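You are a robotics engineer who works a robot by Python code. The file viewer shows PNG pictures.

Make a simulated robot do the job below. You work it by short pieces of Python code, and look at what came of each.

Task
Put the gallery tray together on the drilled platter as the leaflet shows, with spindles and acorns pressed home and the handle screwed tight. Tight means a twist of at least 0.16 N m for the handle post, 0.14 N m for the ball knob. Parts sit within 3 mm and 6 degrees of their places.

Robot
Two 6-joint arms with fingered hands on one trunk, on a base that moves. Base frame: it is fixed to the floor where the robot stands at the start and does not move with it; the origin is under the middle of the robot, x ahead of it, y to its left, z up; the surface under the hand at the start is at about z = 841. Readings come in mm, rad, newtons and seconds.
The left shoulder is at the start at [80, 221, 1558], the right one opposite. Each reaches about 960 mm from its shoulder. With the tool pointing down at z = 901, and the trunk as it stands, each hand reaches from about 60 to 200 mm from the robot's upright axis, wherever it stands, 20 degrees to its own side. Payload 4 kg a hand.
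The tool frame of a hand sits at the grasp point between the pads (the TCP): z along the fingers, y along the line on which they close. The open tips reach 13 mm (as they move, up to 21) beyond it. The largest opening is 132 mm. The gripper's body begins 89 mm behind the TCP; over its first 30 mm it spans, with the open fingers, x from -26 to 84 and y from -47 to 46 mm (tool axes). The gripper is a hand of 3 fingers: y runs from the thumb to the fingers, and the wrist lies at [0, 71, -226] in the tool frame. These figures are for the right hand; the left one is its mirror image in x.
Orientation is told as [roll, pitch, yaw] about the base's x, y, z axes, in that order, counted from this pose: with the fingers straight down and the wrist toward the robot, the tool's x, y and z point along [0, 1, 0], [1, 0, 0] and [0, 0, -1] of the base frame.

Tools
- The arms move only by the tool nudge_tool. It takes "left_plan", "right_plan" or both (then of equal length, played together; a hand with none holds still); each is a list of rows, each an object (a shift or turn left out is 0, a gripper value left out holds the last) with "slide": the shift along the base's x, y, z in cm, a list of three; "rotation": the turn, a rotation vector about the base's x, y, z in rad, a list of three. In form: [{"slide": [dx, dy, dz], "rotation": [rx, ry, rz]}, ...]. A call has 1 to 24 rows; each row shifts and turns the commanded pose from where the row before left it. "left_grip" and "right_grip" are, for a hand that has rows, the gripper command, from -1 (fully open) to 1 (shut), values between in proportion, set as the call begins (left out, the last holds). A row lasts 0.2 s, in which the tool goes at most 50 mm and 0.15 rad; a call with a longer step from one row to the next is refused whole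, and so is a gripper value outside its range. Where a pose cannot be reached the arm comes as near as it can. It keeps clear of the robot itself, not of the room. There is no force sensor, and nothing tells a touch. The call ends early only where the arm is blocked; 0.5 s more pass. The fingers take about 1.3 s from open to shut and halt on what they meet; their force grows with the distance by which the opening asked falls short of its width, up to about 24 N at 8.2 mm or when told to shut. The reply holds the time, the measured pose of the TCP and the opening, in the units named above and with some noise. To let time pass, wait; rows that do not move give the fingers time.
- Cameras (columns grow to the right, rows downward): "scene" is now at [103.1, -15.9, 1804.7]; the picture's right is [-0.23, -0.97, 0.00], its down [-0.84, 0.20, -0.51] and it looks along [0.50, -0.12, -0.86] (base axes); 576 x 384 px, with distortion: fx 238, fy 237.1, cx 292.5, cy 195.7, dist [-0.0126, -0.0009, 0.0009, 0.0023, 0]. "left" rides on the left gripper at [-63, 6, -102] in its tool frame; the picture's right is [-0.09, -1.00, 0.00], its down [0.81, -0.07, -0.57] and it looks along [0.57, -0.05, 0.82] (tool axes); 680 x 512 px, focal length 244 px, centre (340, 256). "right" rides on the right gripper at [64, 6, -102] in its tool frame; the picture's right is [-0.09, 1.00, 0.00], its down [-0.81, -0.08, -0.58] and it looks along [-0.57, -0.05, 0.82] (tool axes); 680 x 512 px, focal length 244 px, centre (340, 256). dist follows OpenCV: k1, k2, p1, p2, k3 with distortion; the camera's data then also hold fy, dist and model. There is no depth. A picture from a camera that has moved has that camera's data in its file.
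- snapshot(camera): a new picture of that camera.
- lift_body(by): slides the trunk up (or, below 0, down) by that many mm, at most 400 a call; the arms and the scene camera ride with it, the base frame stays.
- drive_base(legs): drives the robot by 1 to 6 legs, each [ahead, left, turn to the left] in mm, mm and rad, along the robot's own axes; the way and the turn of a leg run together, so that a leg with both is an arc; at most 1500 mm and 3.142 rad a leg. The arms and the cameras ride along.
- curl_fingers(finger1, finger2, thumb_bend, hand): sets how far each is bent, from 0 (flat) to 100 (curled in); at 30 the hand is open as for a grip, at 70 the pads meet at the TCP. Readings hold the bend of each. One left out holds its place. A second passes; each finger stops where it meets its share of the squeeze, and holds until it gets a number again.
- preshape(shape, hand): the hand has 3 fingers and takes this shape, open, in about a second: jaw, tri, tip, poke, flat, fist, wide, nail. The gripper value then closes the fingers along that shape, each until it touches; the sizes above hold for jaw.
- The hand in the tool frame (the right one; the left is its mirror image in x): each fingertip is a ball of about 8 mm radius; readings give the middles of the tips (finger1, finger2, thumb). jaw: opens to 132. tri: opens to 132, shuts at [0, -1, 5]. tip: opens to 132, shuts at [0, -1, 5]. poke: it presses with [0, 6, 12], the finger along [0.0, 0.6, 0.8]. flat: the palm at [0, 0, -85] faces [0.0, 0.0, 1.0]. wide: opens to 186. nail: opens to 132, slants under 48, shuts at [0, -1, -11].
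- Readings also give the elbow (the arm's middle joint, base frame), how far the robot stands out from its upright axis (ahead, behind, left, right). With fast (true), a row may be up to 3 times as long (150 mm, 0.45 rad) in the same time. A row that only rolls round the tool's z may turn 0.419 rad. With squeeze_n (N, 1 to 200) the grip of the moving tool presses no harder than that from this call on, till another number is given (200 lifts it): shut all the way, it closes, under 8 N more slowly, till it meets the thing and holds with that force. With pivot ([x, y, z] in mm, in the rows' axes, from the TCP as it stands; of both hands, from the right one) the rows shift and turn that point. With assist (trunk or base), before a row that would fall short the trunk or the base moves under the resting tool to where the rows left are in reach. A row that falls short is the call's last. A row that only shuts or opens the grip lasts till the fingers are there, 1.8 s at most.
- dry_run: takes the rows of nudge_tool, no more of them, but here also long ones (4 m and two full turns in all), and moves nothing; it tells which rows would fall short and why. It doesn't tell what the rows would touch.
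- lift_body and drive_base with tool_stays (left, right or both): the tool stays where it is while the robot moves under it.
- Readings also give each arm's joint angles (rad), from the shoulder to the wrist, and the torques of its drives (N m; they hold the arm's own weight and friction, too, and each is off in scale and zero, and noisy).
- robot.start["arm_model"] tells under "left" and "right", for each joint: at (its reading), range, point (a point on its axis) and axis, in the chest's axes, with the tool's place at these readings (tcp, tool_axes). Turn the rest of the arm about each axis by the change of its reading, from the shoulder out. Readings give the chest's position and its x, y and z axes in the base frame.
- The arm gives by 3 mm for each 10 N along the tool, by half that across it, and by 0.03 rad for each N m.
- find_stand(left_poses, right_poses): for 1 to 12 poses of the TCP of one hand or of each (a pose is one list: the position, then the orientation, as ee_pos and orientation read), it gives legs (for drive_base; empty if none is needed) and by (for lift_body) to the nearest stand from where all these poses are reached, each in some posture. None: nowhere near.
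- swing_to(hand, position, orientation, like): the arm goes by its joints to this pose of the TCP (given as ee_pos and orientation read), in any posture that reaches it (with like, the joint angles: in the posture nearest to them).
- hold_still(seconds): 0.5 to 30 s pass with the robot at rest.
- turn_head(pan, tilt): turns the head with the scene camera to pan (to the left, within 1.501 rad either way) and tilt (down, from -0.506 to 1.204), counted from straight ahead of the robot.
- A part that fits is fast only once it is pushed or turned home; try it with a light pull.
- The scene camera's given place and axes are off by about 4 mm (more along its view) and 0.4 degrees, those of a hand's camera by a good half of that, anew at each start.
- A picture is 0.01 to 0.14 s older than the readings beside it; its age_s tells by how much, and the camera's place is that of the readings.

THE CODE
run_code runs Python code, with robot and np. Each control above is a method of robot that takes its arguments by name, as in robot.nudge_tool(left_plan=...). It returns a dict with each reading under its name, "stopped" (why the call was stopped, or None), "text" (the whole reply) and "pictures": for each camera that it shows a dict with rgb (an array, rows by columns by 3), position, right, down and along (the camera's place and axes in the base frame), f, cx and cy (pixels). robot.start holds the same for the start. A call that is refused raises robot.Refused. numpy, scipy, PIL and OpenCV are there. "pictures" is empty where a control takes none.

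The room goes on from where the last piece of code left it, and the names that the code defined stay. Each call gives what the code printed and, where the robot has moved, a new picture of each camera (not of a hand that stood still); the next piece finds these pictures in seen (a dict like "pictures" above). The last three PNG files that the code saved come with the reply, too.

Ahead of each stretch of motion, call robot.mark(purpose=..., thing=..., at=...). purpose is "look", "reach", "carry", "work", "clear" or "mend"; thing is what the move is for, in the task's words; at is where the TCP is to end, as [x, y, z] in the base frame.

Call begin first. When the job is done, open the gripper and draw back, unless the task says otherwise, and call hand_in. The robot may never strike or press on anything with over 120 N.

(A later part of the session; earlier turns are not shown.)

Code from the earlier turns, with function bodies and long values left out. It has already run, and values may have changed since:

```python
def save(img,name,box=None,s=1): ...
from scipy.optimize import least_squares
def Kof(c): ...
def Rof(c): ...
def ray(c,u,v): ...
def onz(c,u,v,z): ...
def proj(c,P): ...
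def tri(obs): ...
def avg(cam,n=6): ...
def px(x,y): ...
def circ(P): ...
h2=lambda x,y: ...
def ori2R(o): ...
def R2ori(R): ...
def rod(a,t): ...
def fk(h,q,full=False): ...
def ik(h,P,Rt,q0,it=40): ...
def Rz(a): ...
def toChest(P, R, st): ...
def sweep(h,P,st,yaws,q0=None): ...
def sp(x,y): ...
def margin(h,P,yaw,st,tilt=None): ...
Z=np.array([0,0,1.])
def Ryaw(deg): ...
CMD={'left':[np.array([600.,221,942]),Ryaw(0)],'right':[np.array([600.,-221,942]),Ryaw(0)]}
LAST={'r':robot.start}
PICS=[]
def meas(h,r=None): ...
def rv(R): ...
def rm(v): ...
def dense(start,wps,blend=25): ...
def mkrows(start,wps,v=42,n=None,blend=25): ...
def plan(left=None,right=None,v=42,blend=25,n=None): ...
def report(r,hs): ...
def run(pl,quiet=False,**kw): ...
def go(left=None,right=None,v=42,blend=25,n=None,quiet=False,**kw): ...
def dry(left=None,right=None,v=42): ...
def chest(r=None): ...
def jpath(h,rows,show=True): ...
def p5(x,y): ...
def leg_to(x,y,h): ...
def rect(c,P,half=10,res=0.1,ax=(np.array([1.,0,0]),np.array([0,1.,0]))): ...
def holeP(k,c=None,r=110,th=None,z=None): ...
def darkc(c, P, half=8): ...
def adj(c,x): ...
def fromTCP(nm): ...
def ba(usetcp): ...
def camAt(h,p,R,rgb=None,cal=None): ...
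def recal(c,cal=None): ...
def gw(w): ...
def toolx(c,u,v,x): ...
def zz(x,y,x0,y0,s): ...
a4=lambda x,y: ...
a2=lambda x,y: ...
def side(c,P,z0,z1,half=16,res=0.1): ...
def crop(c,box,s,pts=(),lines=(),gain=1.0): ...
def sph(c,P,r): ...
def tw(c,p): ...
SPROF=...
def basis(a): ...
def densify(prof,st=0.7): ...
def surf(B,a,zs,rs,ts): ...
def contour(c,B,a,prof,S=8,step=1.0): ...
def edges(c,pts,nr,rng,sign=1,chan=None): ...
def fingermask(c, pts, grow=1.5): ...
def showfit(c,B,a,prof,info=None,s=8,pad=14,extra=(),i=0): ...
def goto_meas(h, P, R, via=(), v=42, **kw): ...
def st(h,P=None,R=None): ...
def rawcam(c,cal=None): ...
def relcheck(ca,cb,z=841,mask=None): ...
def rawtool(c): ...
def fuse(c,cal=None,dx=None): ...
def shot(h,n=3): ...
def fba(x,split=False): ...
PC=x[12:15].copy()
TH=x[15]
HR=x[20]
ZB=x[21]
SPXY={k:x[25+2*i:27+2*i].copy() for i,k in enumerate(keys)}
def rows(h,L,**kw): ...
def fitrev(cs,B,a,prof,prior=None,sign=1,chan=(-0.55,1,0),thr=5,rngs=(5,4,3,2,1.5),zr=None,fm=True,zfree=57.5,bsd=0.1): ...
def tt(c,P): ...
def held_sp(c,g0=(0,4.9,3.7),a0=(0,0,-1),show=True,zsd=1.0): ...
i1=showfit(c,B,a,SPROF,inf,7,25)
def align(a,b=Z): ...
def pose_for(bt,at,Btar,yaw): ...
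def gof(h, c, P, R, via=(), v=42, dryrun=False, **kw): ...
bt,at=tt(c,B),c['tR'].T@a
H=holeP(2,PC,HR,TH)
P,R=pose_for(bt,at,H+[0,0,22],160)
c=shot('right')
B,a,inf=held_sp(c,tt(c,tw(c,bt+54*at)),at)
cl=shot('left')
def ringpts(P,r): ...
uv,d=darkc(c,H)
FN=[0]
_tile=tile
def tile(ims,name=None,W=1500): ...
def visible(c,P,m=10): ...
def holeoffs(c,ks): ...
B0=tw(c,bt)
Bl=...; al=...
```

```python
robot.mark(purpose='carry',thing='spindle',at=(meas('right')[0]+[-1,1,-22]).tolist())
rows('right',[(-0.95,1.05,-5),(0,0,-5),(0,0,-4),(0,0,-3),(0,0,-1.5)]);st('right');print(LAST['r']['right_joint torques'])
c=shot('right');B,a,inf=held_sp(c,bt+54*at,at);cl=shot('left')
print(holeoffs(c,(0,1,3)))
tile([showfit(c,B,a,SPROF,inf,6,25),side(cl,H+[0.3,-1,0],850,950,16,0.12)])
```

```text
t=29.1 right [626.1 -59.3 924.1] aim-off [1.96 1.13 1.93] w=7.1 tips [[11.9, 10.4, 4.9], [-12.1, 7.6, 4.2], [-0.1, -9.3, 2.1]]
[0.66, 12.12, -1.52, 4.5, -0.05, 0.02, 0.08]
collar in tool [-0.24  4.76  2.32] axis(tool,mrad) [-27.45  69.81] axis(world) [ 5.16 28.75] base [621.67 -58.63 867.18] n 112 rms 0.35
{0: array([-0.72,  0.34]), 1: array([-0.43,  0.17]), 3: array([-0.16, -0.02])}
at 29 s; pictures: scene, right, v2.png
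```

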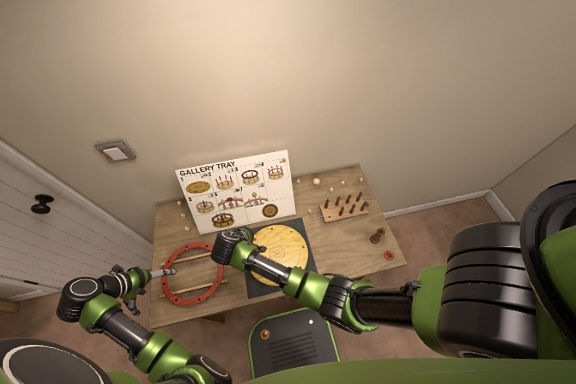

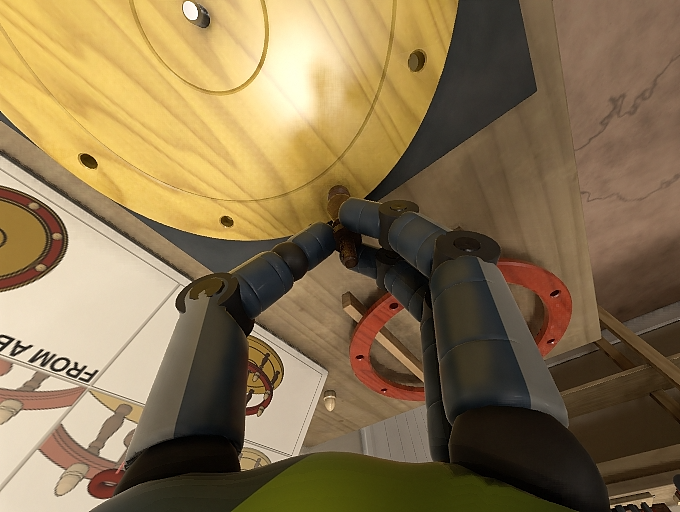

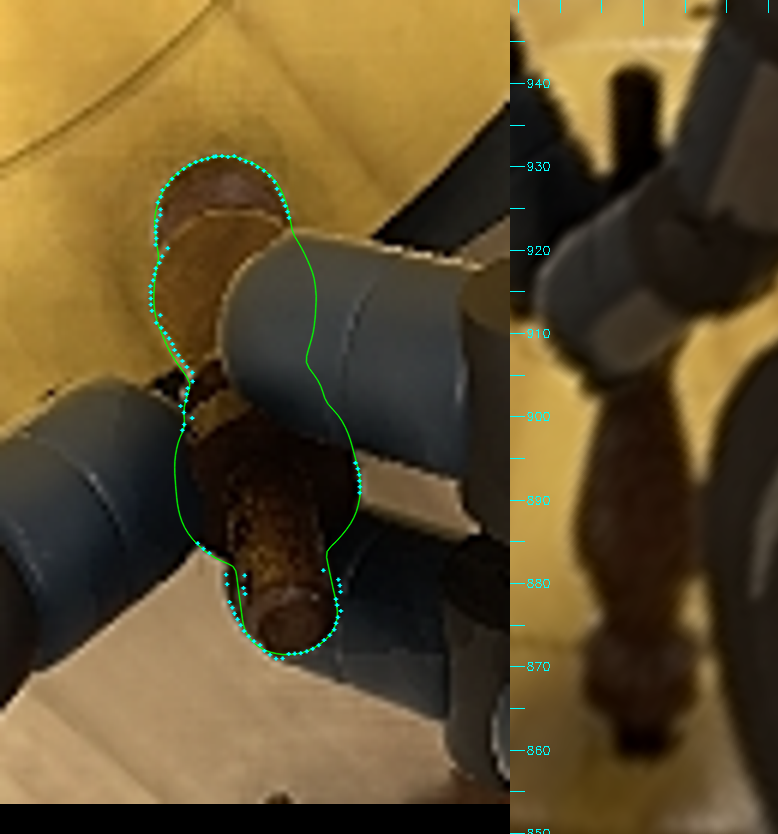

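```python
print([ (p['rd']['time'],p['rd']['right_joint torques']) for p in PICS if p['h']=='right'][-3:])
robot.mark(purpose='work',thing='spindle',at=(meas('right')[0]+[0,-1.5,-6]).tolist())
rows('right',[(-0.3,-1.4,-1),(0,0,-2.5),(0,0,-2)]);st('right');print(LAST['r']['right_joint torques'])
c=shot('right');B,a,inf=held_sp(c,bt+54*at,at);cl=shot('left')
print(holeoffs(c,(0,1,3)))
tile([showfit(c,B,a,SPROF,inf,6,25),side(cl,H+[0.3,-1,0],850,950,16,0.12)])
```

```text
[(24.8, [1.42, 11.09, -1.4, 6.19, -0.13, 0.06, 0.09]), (27.6, [1.09, 15.26, -1.42, 6.1, -0.3, 0.0, 0.16]), (29.1, [0.66, 12.12, -1.52, 4.5, -0.05, 0.02, 0.08])]
t=30.0 right [625.5 -58.9 921.1] aim-off [1.66 2.93 4.43] w=7.1 tips [[11.6, 9.6, 4.1], [-12.1, 7.6, 4.2], [-0.1, -9.3, 2.1]]
[1.08, 9.31, -2.08, 2.62, 0.26, -0.13, 0.19]
collar in tool [-0.41  4.73  2.16] axis(tool,mrad) [-20.39  63.88] axis(world) [ 7.51 16.29] base [621.49 -58.25 865.68] n 107 rms 0.35
{0: array([-0.96,  0.75]), 1: array([-0.58,  0.58]), 3: array([-0.33,  0.34])}
at 30 s; pictures: scene, v3.png
```

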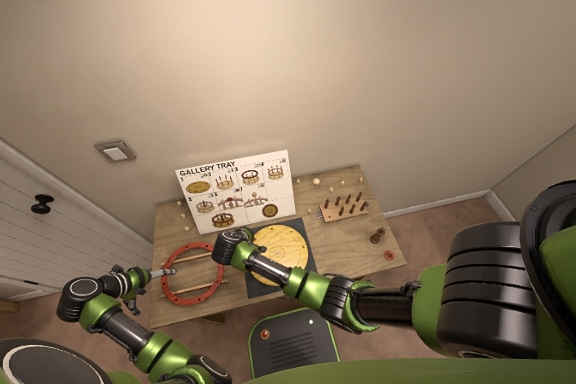

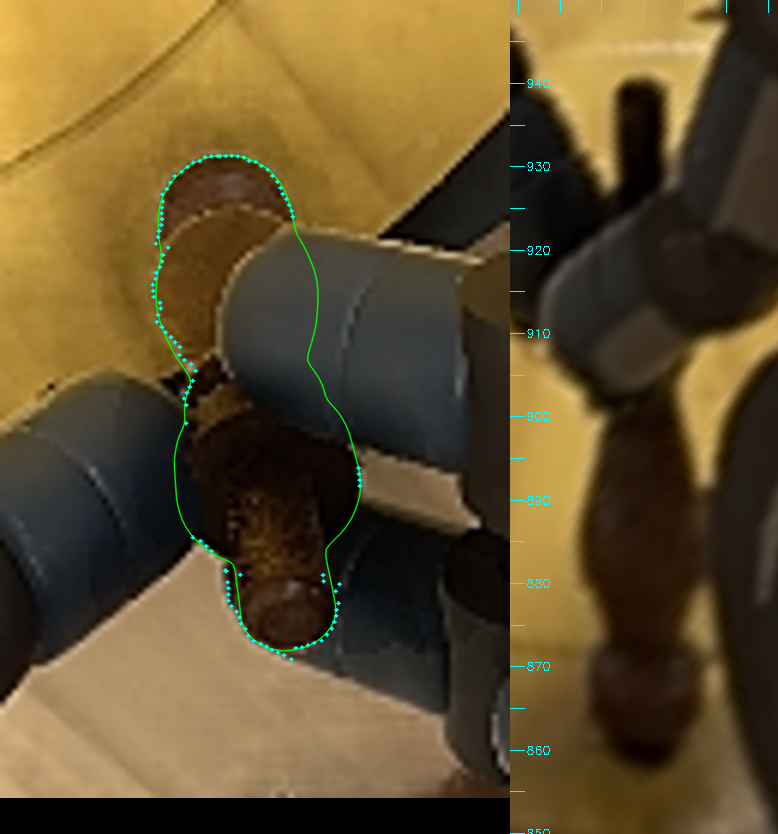

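```python
rows('right',[(-0.2,-0.7,-2),(-0.1,-0.6,-2),(0,0,-1)]);st('right');print(LAST['r']['right_joint torques'])
c=shot('right');B,a,inf=held_sp(c,bt+54*at,at);cl=shot('left')
print(holeoffs(c,(0,1,3)))
tile([showfit(c,B,a,SPROF,inf,6,25),side(cl,H+[0.3,-1,0],850,950,16,0.12)])
```

```text
t=31.0 right [624.5 -61.3 917. ] aim-off [0.96 1.83 5.33] w=7.5 tips [[11.6, 9.6, 4.1], [-11.7, 7.8, 2.7], [-0.1, -9.3, 2.1]]
[0.85, 7.21, -1.62, 2.22, 0.24, -0.13, 0.11]
collar in tool [-0.47  4.58  1.88] axis(tool,mrad) [ 0.18 70.35] axis(world) [-6.54 -2.87] base [621.57 -59.4  861.18] n 95 rms 0.38
{0: array([-0.93, -0.4 ]), 1: array([-0.54, -0.56]), 3: array([-0.37, -0.61])}
at 31 s; pictures: scene, right, v4.png
```

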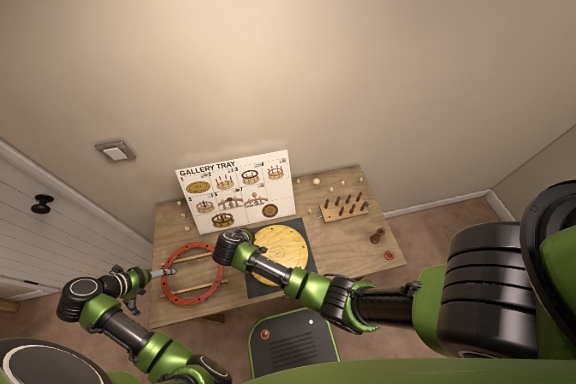

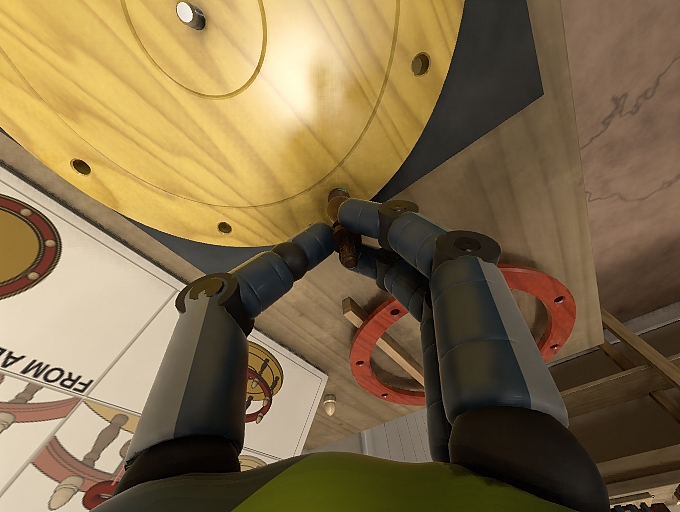

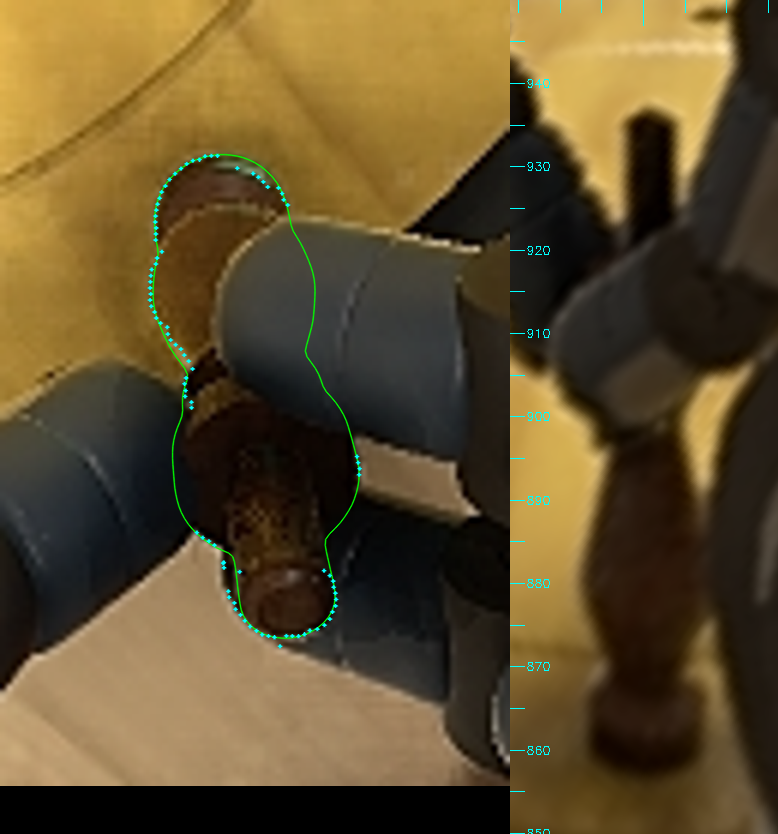

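```python
rows('right',[(0,-0.3,-1.5),(0,0,-1)]);st('right');print(LAST['r']['right_joint torques'])
c=shot('right');B,a,inf=held_sp(c,bt+54*at,at);cl=shot('left');i1=side(cl,H+[0.3,-1,0],850,950,16,0.12)
rows('right',[(0.6,1.2,4),(0.4,0.8,4),(0,0,2.5)]);st('right');print(LAST['r']['right_joint torques'])
c=shot('right');B,a,inf=held_sp(c,bt+54*at,at);cl=shot('left')
print(holeoffs(c,(0,1,3)))
tile([showfit(c,B,a,SPROF,inf,6,25),i1,side(cl,H+[0.3,-1,0],850,950,16,0.12)])
```

```text
t=31.6 right [626.5 -61.6 915.9] aim-off [2.96 1.83 6.73] w=7.5 tips [[11.6, 9.6, 4.1], [-11.7, 7.8, 2.7], [-0.1, -9.3, 2.1]]
[0.82, 6.21, -2.04, 1.35, 0.36, -0.23, 0.15]
collar in tool [-0.48  4.63  1.82] axis(tool,mrad) [ 0.63 71.24] axis(world) [-7.02 -2.59] base [622.49 -59.24 860.56] n 105 rms 0.33
t=32.6 right [626.4 -59.5 916.8] aim-off [ 1.86  1.93 -2.87] w=7.5 tips [[11.6, 9.6, 4.1], [-11.5, 7.7, 4.6], [0.2, -8.8, 2.8]]
[0.25, 15.71, -1.86, 7.04, -0.53, -0.12, 0.1]
collar in tool [-0.18  4.27  2.36] axis(tool,mrad) [ 0.3  61.52] axis(world) [5.54 0.61] base [622.33 -58.82 860.54] n 100 rms 0.32
{0: array([-0.4,  0.9]), 1: array([-0.07,  0.29]), 3: array([ 0.8 , -0.15])}
at 33 s; pictures: scene, v5.png
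```

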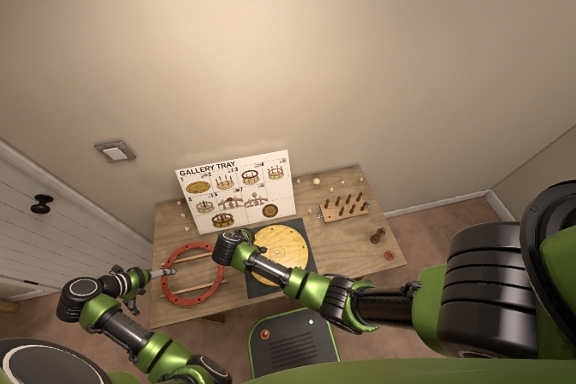

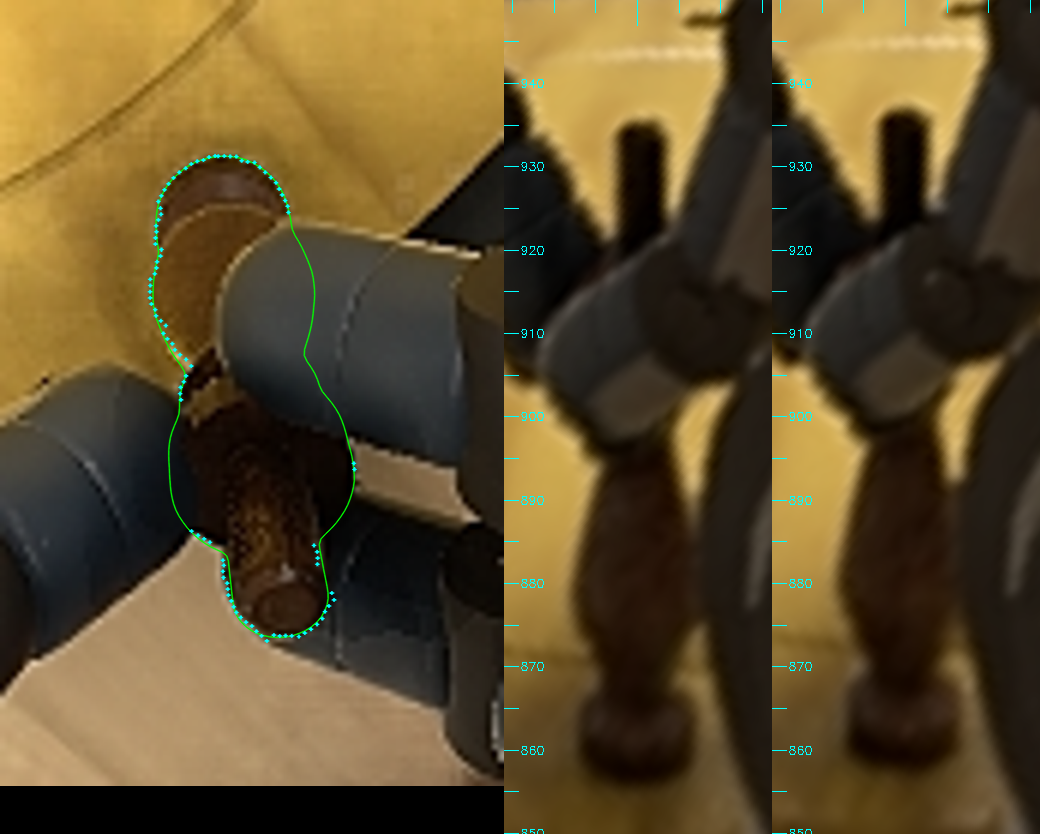

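```python
GT=np.array([-0.2,4.6,3.2]);AT=np.array([0,0.075,-1]);AT/=np.linalg.norm(AT)
def cur(h):
    p,R=meas(h);return {'tp':p,'tR':R}
def fetch(k,yaw,first=None):
    P,R=pose_for(GT,AT,np.r_[SPXY[k],ZB+54],yaw)
    p0,R0_=meas('right')
    robot.mark(purpose='reach',thing='spindle',at=P.tolist())
    up=np.r_[p0[:2],972.];ab=np.r_[P[:2],968.]
    base={'tp':CMD['right'][0]+OFFS,'tR':CMD['right'][1]}
    gof('right',base,P,R,via=[(up,CMD['right'][1]),(ab,R)],dryrun=True)
    st('right',P,R)
    c=shot('right');B,a,inf=fitrev(c,np.r_[SPXY[k],ZB],Z,SPROF,prior=lambda b,a:np.r_[(b[2]-ZB)/0.3,a[:2]/0.003])
    G=B+54*a;print('collar in tool',tt(c,G),'vs grid',B[:2]-SPXY[k],'n',inf['n'],round(inf['rms'],2))
    return c,G,R,showfit(c,B,a,SPROF,inf,5,35)
OFFS=np.array([1.2,0.8,-1.0])
def letgo(w=30,dz=-1.2,thing='spindle',h='right'):
    robot.mark(purpose='clear',thing=thing,at=(meas(h)[0]+[0,0,50]).tolist())
    rows(h,[(0,0,dz),(0,0,0)],**{h+'_grip':gw(w)})
letgo()
c,G,Rg,im=fetch('b1',160)
Bs,as_,inf=fitrev(c,holeP(2,PC,HR,TH),Z,SPROF,prior=lambda b,a:np.r_[(b[2]-PC[2])/0.3]) if False else (0,0,0)
cl=shot('left');print(holeoffs(cl,range(8)))
Bl,al,il=fitrev(cl,H+[0.3,-1,0],Z,SPROF,prior=lambda b,a:np.r_[(b-H)[:2]/1.5,a[:2]/0.05],fm=False,bsd=1);print(Bl,al*1000)
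tile([im,side(cl,Bl,850,950,16,0.12)])
```

```text
t=37.9 right [ 846.8 -388.2  912.3] aim-off [-0.59  0.96 -1.02] w=31.5 miss [-1.79  0.16 -0.02] rot [-3.7  1.5 -1.2] tips [[12.2, 22.6, 5.6], [-11.7, 23.1, 5.2], [-0.4, -23.3, 4.2]]
collar in tool [-2.5   3.57  2.98] vs grid [0.21 0.79] n 181 0.26
{0: array([-1.19,  1.04]), 6: array([-0.44,  0.67]), 7: array([-0.7 ,  1.48])}
[621.07 -59.28 861.26] [   0.47    2.86 1000.  ]
at 38 s; pictures: scene, right, v6.png
```

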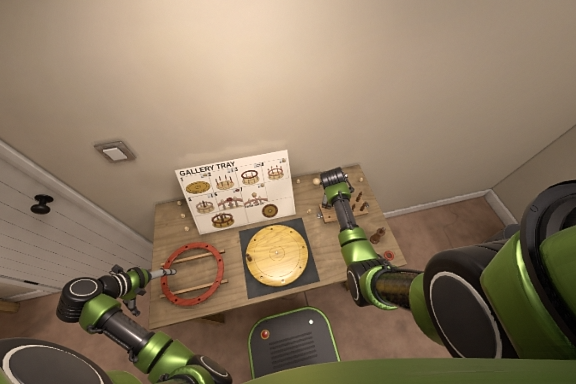

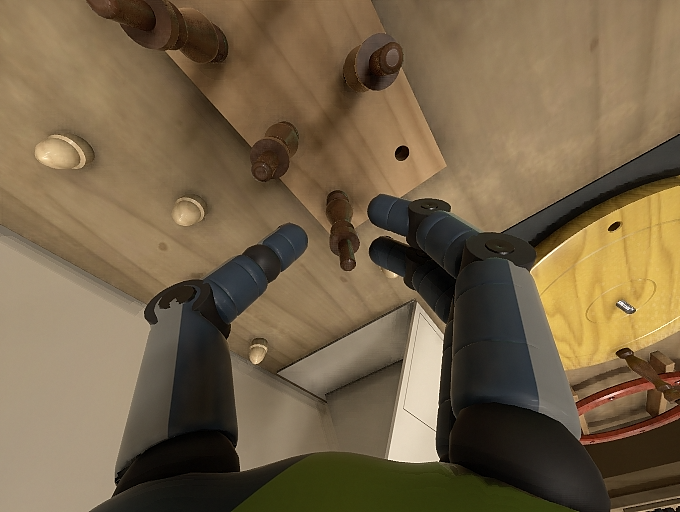

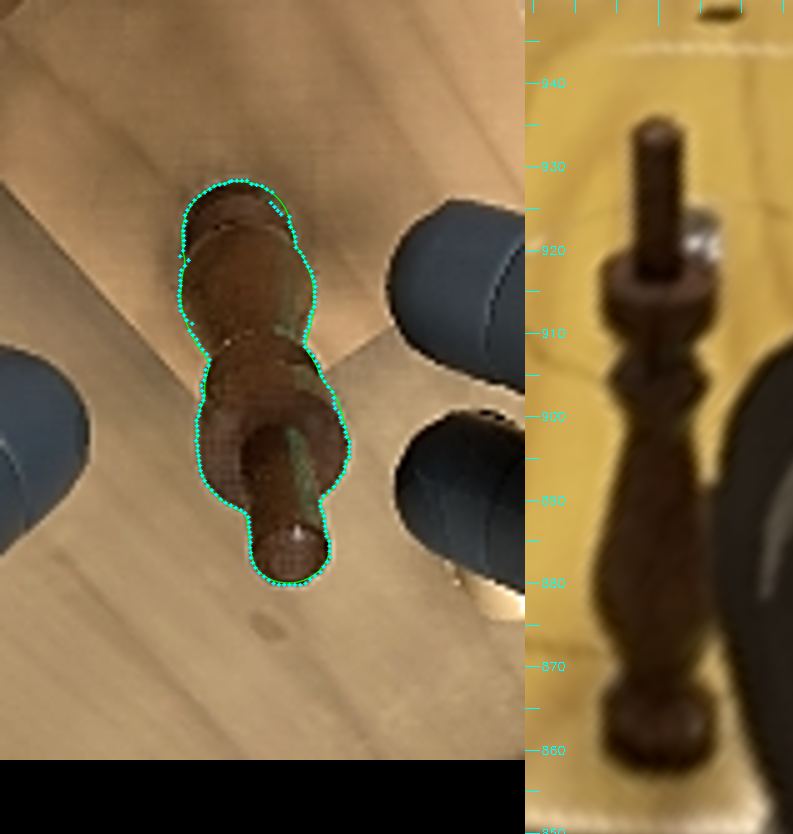

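```python
def grab(c,G,gt=None,h='right',tol=0.7,grip=1,**kw):
    gt=GT if gt is None else gt
    d=G-tw(c,gt)
    if np.abs(c['tR'].T@d).max()>tol: rows(h,[tuple(d)])
    rows(h,[(0,0,0)],**{h+'_grip':grip},**kw);st(h)
def carry(k,yaw,hover=35):
    H=holeP(k,PC,HR,TH)
    P,R=pose_for(GT,AT,H+[0,0,hover+54],yaw)
    robot.mark(purpose='carry',thing='spindle',at=(P-[0,0,hover]).tolist())
    p0=CMD['right'][0]+OFFS;R0_=CMD['right'][1]
    base={'tp':p0,'tR':R0_}
    dp=CMD['right'][0]-p0
    # straight up out of the rack first
    w=[(p0+[0,0,22],R0_),(p0+[0,0,CLR],R0_),(P+[0,0,CLR-35],R),(P,R)] if CLR>45 else [(p0+[0,0,42],R0_),(P,R)]
    r1=[{'slide':[0,0,z/10],'rotation':[0,0,0]} for z in (4,9,12)]
    s0=(CMD['right'][0]+[0,0,25],R0_)
    r2=mkrows(s0,[(a+dp,b) for a,b in w if a[2]>p0[2]+25 or a is P],blend=15)
    pl={'right_plan':r1+r2};t=robot.dry_run(right_plan=(r1+r2)[:24])['text']
    if 'every row' not in t: raise RuntimeError(t)
    run(pl,True);st('right',P,R)
    return look_hole(k)
def look_hole(k):
    H=holeP(k,PC,HR,TH)
    c=shot('right');B,a,inf=held_sp(c,GT-[0,0,0.5],AT,zsd=0.6)
    ho=holeoffs(c,[j for j in range(8) if j not in DONE]);print('hole offsets',ho)
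    uv,d=darkc(c,H,7);print('own hole',onz(c,*uv,H[2])-H,round(d,1))
    Hs=H+np.r_[ho[k],0] if k in ho else H
    return c,B,a,Hs,showfit(c,B,a,SPROF,inf,6,30,[proj(c,ringpts(Hs,4.5))])
DONE=[2];CLR=42
grab(c,G)
c,B,a,Hs,im=carry(1,160);print('tip - hole',B-10*a-Hs);tile([im])
```

```text
t=40.4 right [ 849.8 -385.8  911.7] aim-off [ 0.64  1.55 -1.75] w=6.6 tips [[12.0, -1.4, -0.5], [-11.1, 11.9, 5.2], [-0.7, -6.2, -0.3]]
t=43.7 right [706.8 -78.3 954. ] aim-off [ 0.59  0.34 -0.  ] w=4.2 miss [-0.61 -0.46  1.  ] rot [-4.   0.6 -1.2] tips [[11.7, -0.4, 0.8], [-11.7, 12.0, 5.6], [-0.6, -5.2, 0.7]]
collar in tool [-0.1   5.59  2.64] axis(tool,mrad) [52.29 24.59] axis(world) [ 29.15 -63.47] base [699.69 -73.3  898.98] n 37 rms 0.38
hole offsets {0: array([-0.74, -0.09]), 3: array([-1.16, -0.85])}
own hole [-0.52  1.81  0.  ] 11.7
tip - hole [-3.54  3.34 27.84]
at 44 s; pictures: scene, right, v7.png
```

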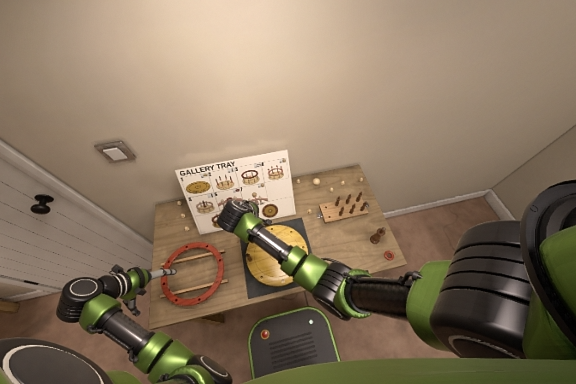

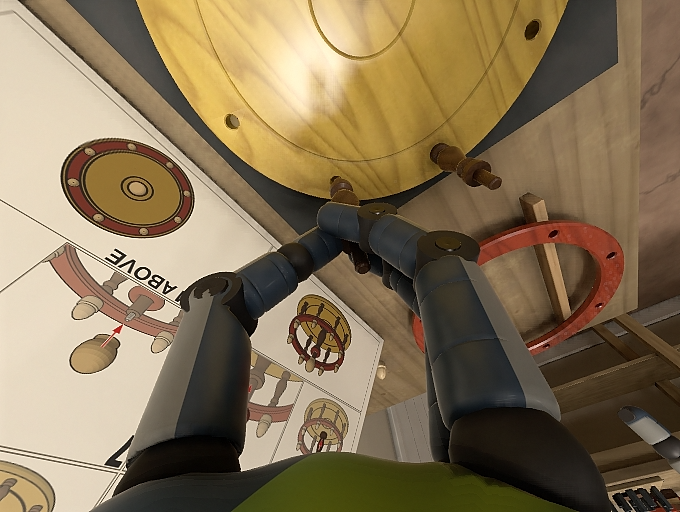

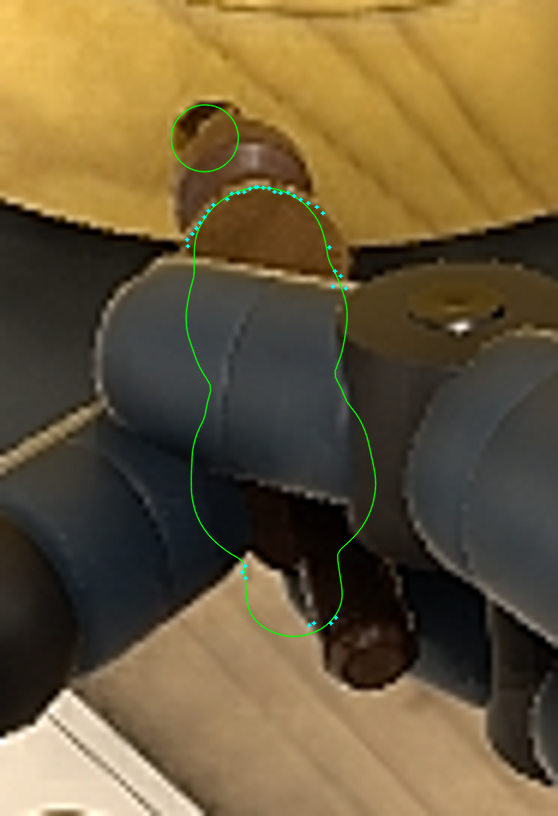

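```python
cl=shot('left')
G0=tw(c,[-1.5,8,3]);a0=c['tR']@np.array([-0.16,0.1,-1]);a0/=np.linalg.norm(a0)
B,a,inf=fitrev([c],G0-54*a0,a0,SPROF,prior=lambda b,a:(tt(c,b+54*a)-[-1.5,8,3])/[2,3,1.5])
print(tt(c,B+54*a),c['tR'].T@a*1000,B,a*1000)
tile([showfit(c,B,a,SPROF,inf,6,30),showfit(cl,B,a,SPROF,None,9,20)])
```

```text
[-2.76  9.11  3.05] [-157.41  118.65 -980.38] [698.22 -81.98 899.45] [ 12.01 166.14 986.03]
at 44 s; pictures: v8.png
```

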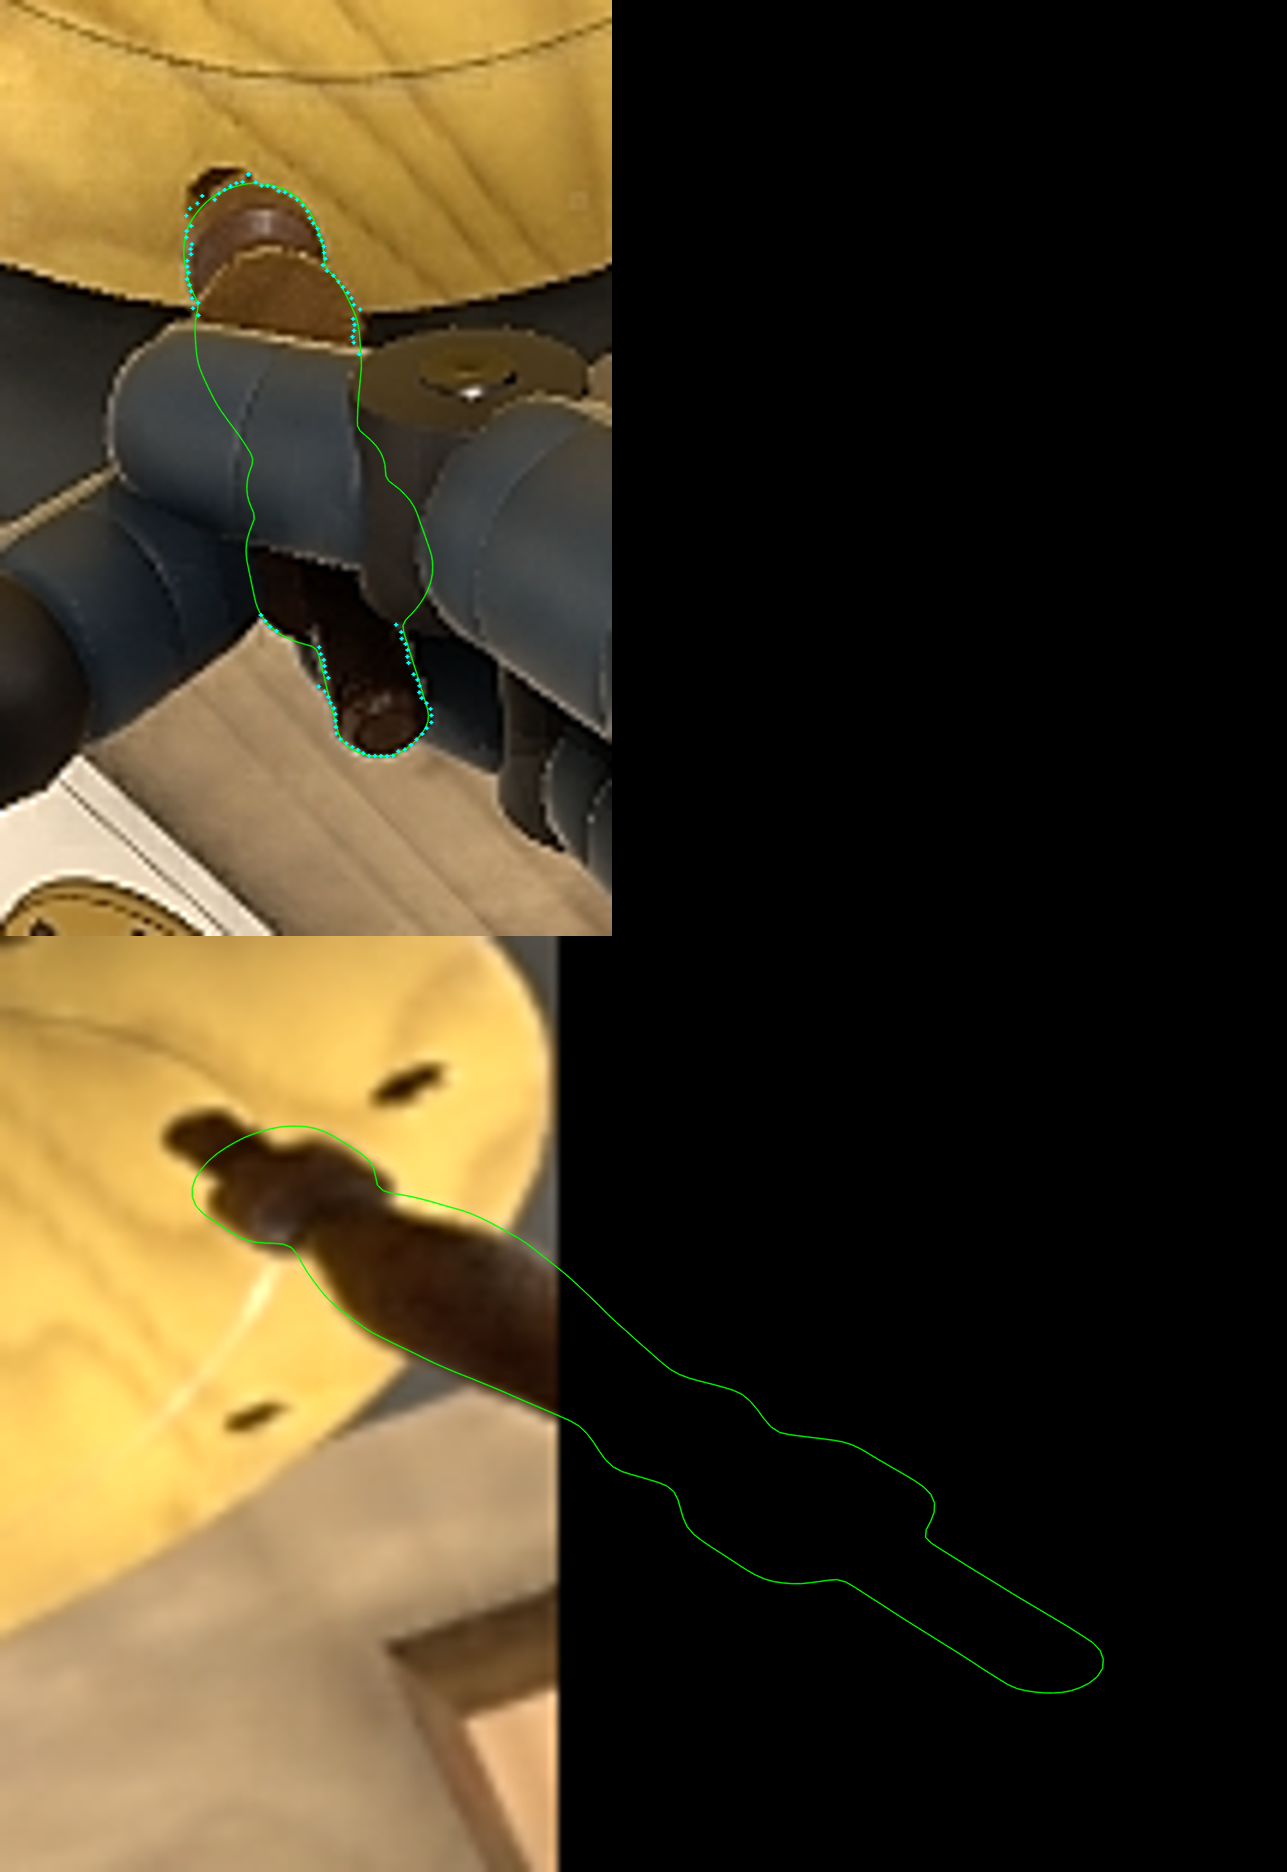

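```python
SPF=np.vstack([[(-10,2.9),(-9,3.6),(-0.01,3.6)],SPROF])
def shifted(c,d):
    e=dict(c);e['position']=c['position']+d;e['tp']=c['tp']+d;return e
def reg(c,ks=None):
    ho=holeoffs(c,[j for j in range(8) if j not in DONE] if ks is None else ks)
    if not ho: return c
    o=np.mean(list(ho.values()),0);return shifted(c,-np.r_[o,0])
print(holeoffs(cl,(0,1,6,7)))
cr=reg(c,(0,3));clr=reg(cl,(0,1,6,7))
B,a,inf=fitrev([cr,clr],B+[0,0,2],a,SPF,prior=lambda b,a:(tt(cr,b+54*a)-[-2.5,9,1.5])/[3,3,3],rngs=(3,2,1.5),bsd=0.3)
print(tt(cr,B+54*a),cr['tR'].T@a*1000,B,a*1000,inf['sd'])
bt,at=tt(cr,B),cr['tR'].T@a
H=holeP(1,PC,HR,TH)
P,R=pose_for(bt,at,H+[0,0,20],160)
robot.mark(purpose='carry',thing='spindle',at=P.tolist())
gof('right',cr,P,R,dryrun=True,v=20);st('right',P,R)
c=shot('right');cl=shot('left');print(holeoffs(c,(0,3)),holeoffs(cl,(0,1,6,7)))
cr=reg(c,(0,3));clr=reg(cl,(0,1,6,7))
G0=bt+54*at
B,a,inf=fitrev([cr,clr],tw(cr,bt),cr['tR']@at,SPF,prior=lambda b,a:(tt(cr,b+54*a)-G0)/[1,1,1],rngs=(3,2,1.5),bsd=0.3)
print(tt(cr,B+54*a),cr['tR'].T@a*1000,B,a*1000,'tip-hole',B-10*a-H,'by earlier pose',tw(cr,bt-10*at)-H)
tile([showfit(cr,B,a,SPF,inf,6,20,[proj(cr,ringpts(H,4.5))]),showfit(clr,B,a,SPF,inf,7,20,[proj(clr,ringpts(H,4.5))],i=1)])
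```

```text
{0: array([-1.2 ,  1.34]), 1: array([-1.21,  1.54]), 6: array([-0.49,  1.31])}
[-0.87  9.09  0.3 ] [-138.81  113.85 -983.75] [698.81 -82.32 902.02] [ 10.33 146.95 989.09] [0.07 0.11 0.14 0.08 0.16 0.06]
t=45.2 right [711.7 -79.5 931.7] aim-off [ 1.92  0.7  -1.54] w=4.1 miss [ 0.53  0.38 -2.6 ] rot [ 1.7 -0.7  4.2] tips [[11.7, -0.4, 0.8], [-11.7, 12.0, 5.6], [-0.6, -5.2, 0.7]]
{0: array([-0.02, -0.06])} {1: array([-0.11, -0.38]), 6: array([ 0.57, -1.9 ]), 7: array([ 0.43, -1.15])}
[-0.85  9.09  0.26] [-144.12  113.73 -983.  ] [703.51 -76.03 878.91] [  1.96   3.38 999.99] tip-hole [ 0.55 -0.06  7.75] by earlier pose [0.67 0.29 7.71]
at 45 s; pictures: scene, right, v9.png
```

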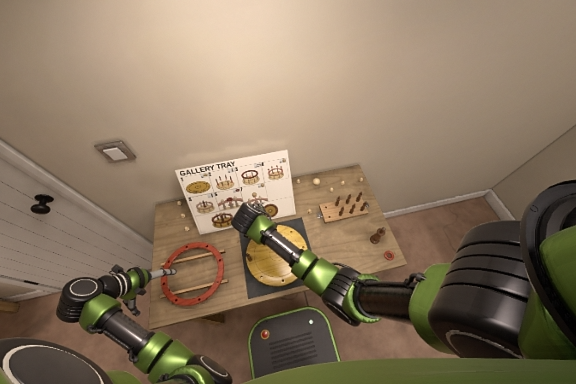

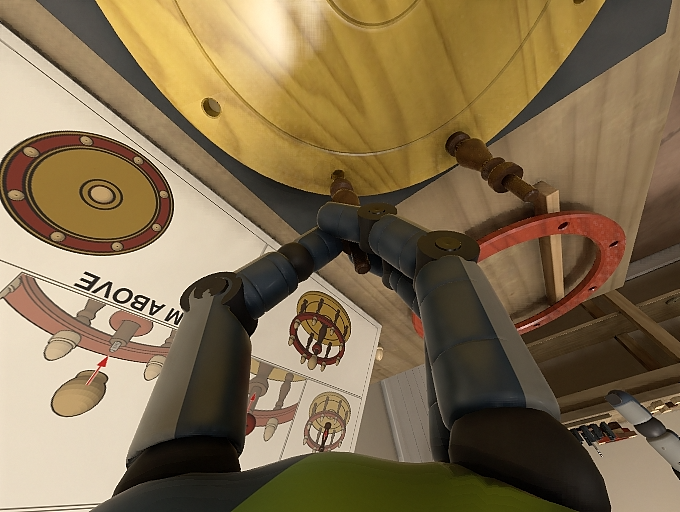

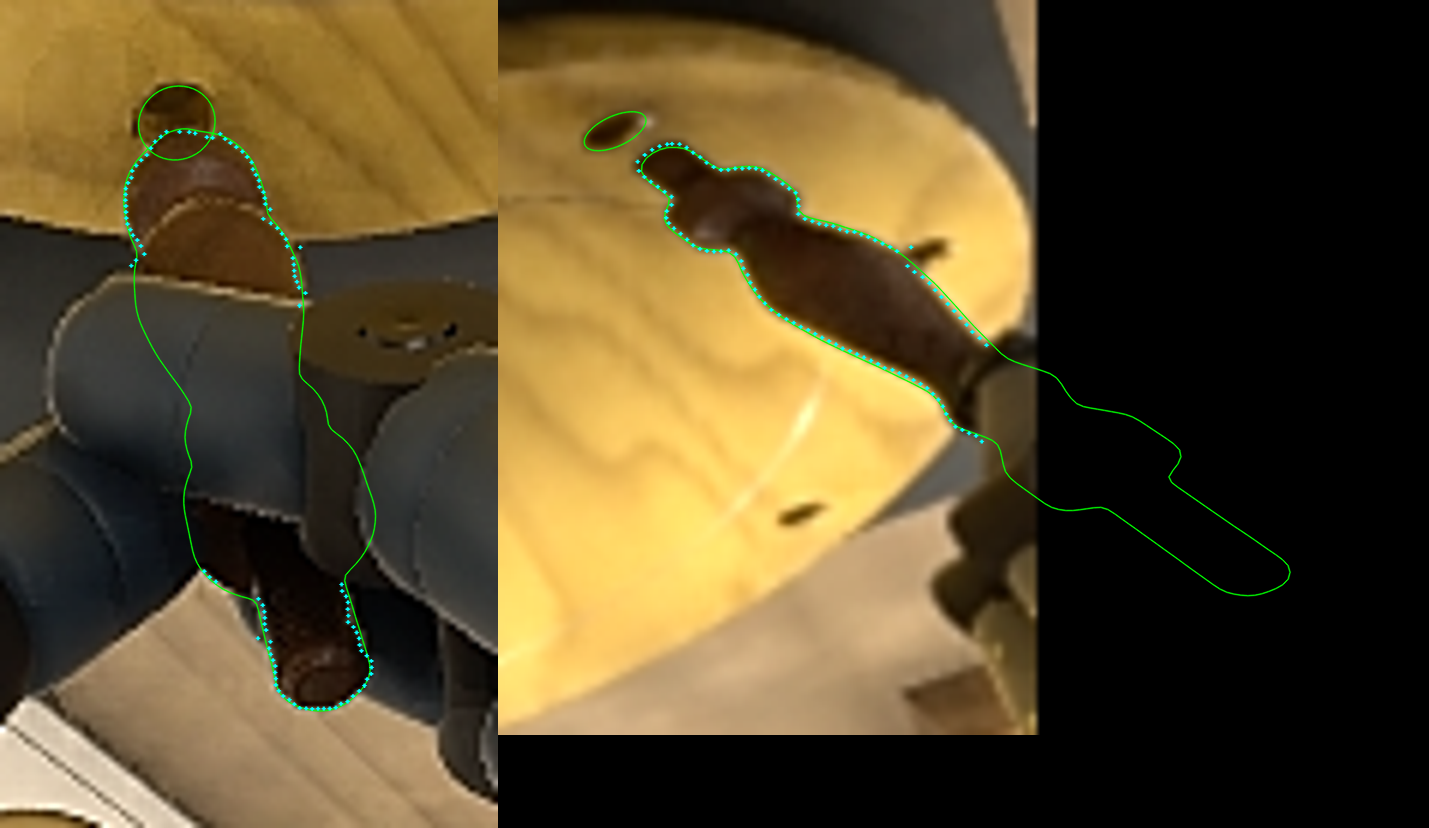

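```python
def check(bt,at,H,useleft=True,ks=None):
    c=shot('right');cr=reg(c,ks);cs=[cr]
    if useleft:
        cl=shot('left');clr=reg(cl,ks);cs.append(clr)
    G0=bt+54*at
    B,a,inf=fitrev(cs,tw(cr,bt),cr['tR']@at,SPROF,prior=lambda b,a:(tt(cr,b+54*a)-G0)/[1,1,1],rngs=(3,2,1.5),bsd=0.3,zr=(0.5,80))
    print('collar',tt(cr,B+54*a),'axis tool',(cr['tR'].T@a*1000)[:2],'world',a[:2]*1000,'base-hole',B-H,'reg',(cr['tp']-c['tp'])[:2],'torques',LAST['r']['right_joint torques'][1:4:2])
    ims=[showfit(cr,B,a,SPROF,inf,5,15)]
    if useleft: ims.append(side(clr,H,850,950,16,0.14))
    return cr,B,a,ims
bt,at=tt(cr,B),cr['tR'].T@a
rows('right',[(-0.6,0,-3),(0,0,-4),(0,0,-4),(0,0,-3.5)]);st('right')
cr,B,a,ims=check(bt,at,H,ks=(0,3,6,7));tile(ims)
```

```text
t=46.6 right [711.5 -78.5 919.6] aim-off [2.32 1.7  0.86] w=3.6 tips [[12.4, -1.1, 1.9], [-11.9, 8.3, 4.1], [-0.3, -2.9, -0.2]]
collar [-0.46 10.86 -1.82] axis tool [-145.75  129.34] world [-13.18   8.27] base-hole [ 0.04 -0.4   7.24] reg [ 0.55 -0.38] torques [11.65, 4.46]
at 47 s; pictures: scene, right, v10.png
```

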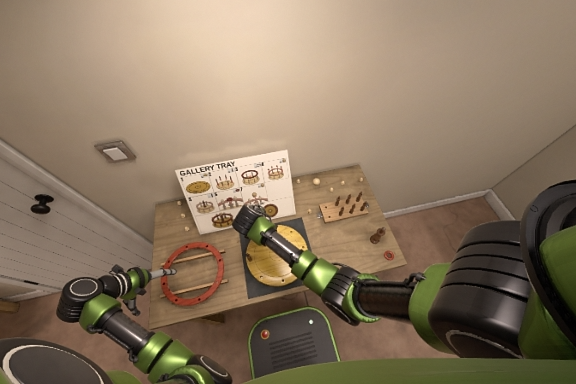

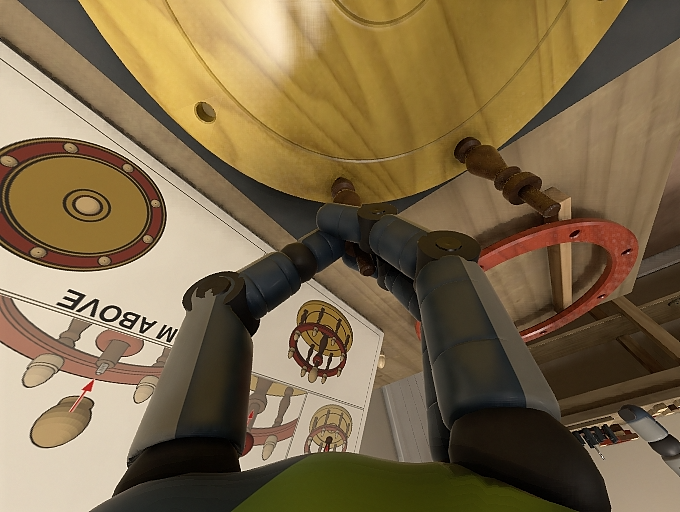

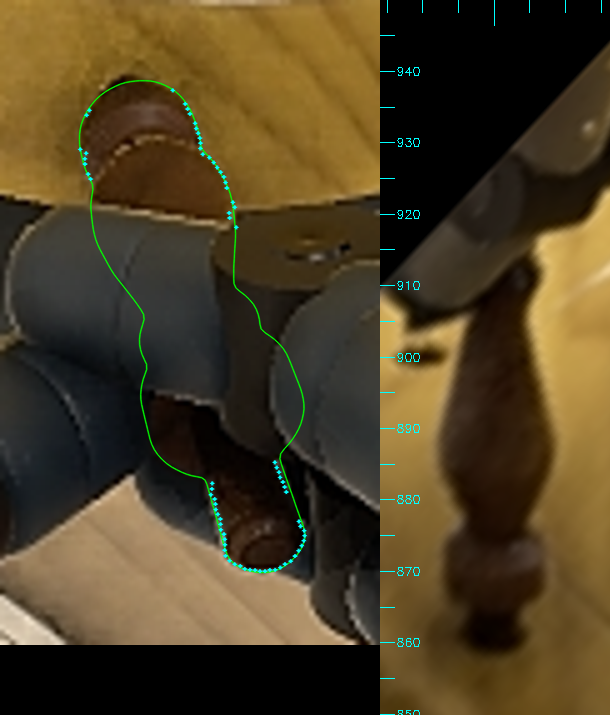

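```python
bt,at=tt(cr,B),cr['tR'].T@a
rows('right',[(0.3,-0.3,-2),(0.2,-0.2,-2)]);st('right')
cr,B,a,ims=check(bt,at,H,ks=(0,3,6,7));tile(ims)
```

```text
t=47.3 right [710.4 -80.4 916.6] aim-off [0.72 0.3  1.86] w=1.9 tips [[12.4, -1.1, 1.9], [-11.7, 3.3, 2.6], [0.0, -1.0, -1.3]]
collar [ 2.06 12.77 -2.48] axis tool [-67.22 139.06] world [-48.28 -61.15] base-hole [-1.13  0.62  5.17] reg [ 0.91 -0.27] torques [13.14, 4.19]
at 47 s; pictures: scene, right, v11.png
```

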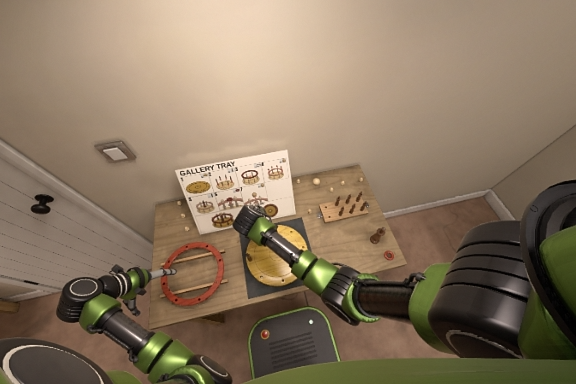

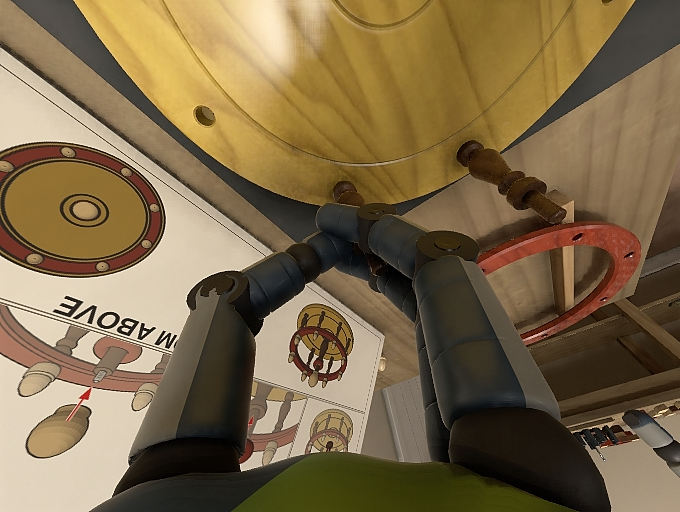

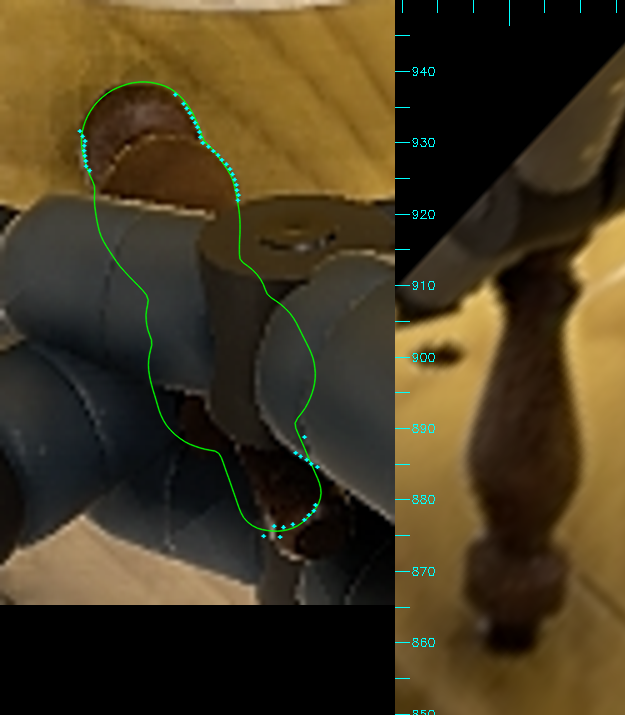

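```python
robot.mark(purpose='mend',thing='spindle',at=(meas('right')[0]+[3.4,1.1,0]).tolist())
rows('right',[(2,0.7,-0.5),(1.4,0.4,-0.5)]);st('right')
cl=shot('left');i0=side(reg(cl,(0,6,7)),H,850,950,16,0.14)
rows('right',[(0,0,0.5),(0,0,0)],right_grip=gw(40));st('right')
c=shot('right');cl=shot('left');cr=reg(c,(0,3));clr=reg(cl,(0,6,7))
B,a,inf=fitrev([cr,clr],H+[0,0,5],Z,SPROF,prior=lambda b,a:(b-H-[0,0,5])/2,bsd=0.3,zr=(0.5,80))
print('base-hole',B-H,a*1000,'collar in tool',tt(cr,B+54*a))
tile([showfit(cr,B,a,SPROF,inf,5,30),i0,side(clr,H,850,950,16,0.14)])
```

```text
t=48.4 right [714.4 -79.  913.7] aim-off [ 1.32  0.6  -0.04] w=1.3 tips [[12.4, -1.1, 1.9], [-11.7, 3.3, 2.6], [-0.1, 0.0, -0.6]]
t=50.1 right [713.8 -78.1 914.4] aim-off [0.72 1.5  0.16] w=39.8 tips [[12.4, 29.0, 5.1], [-11.9, 29.0, 5.3], [-0.3, -28.6, 3.7]]
base-hole [-3.69 -3.13  7.29] [ 51.09 -85.82 995.  ] collar in tool [ 7.88 11.44 -8.31]
at 50 s; pictures: scene, right, v12.png
```

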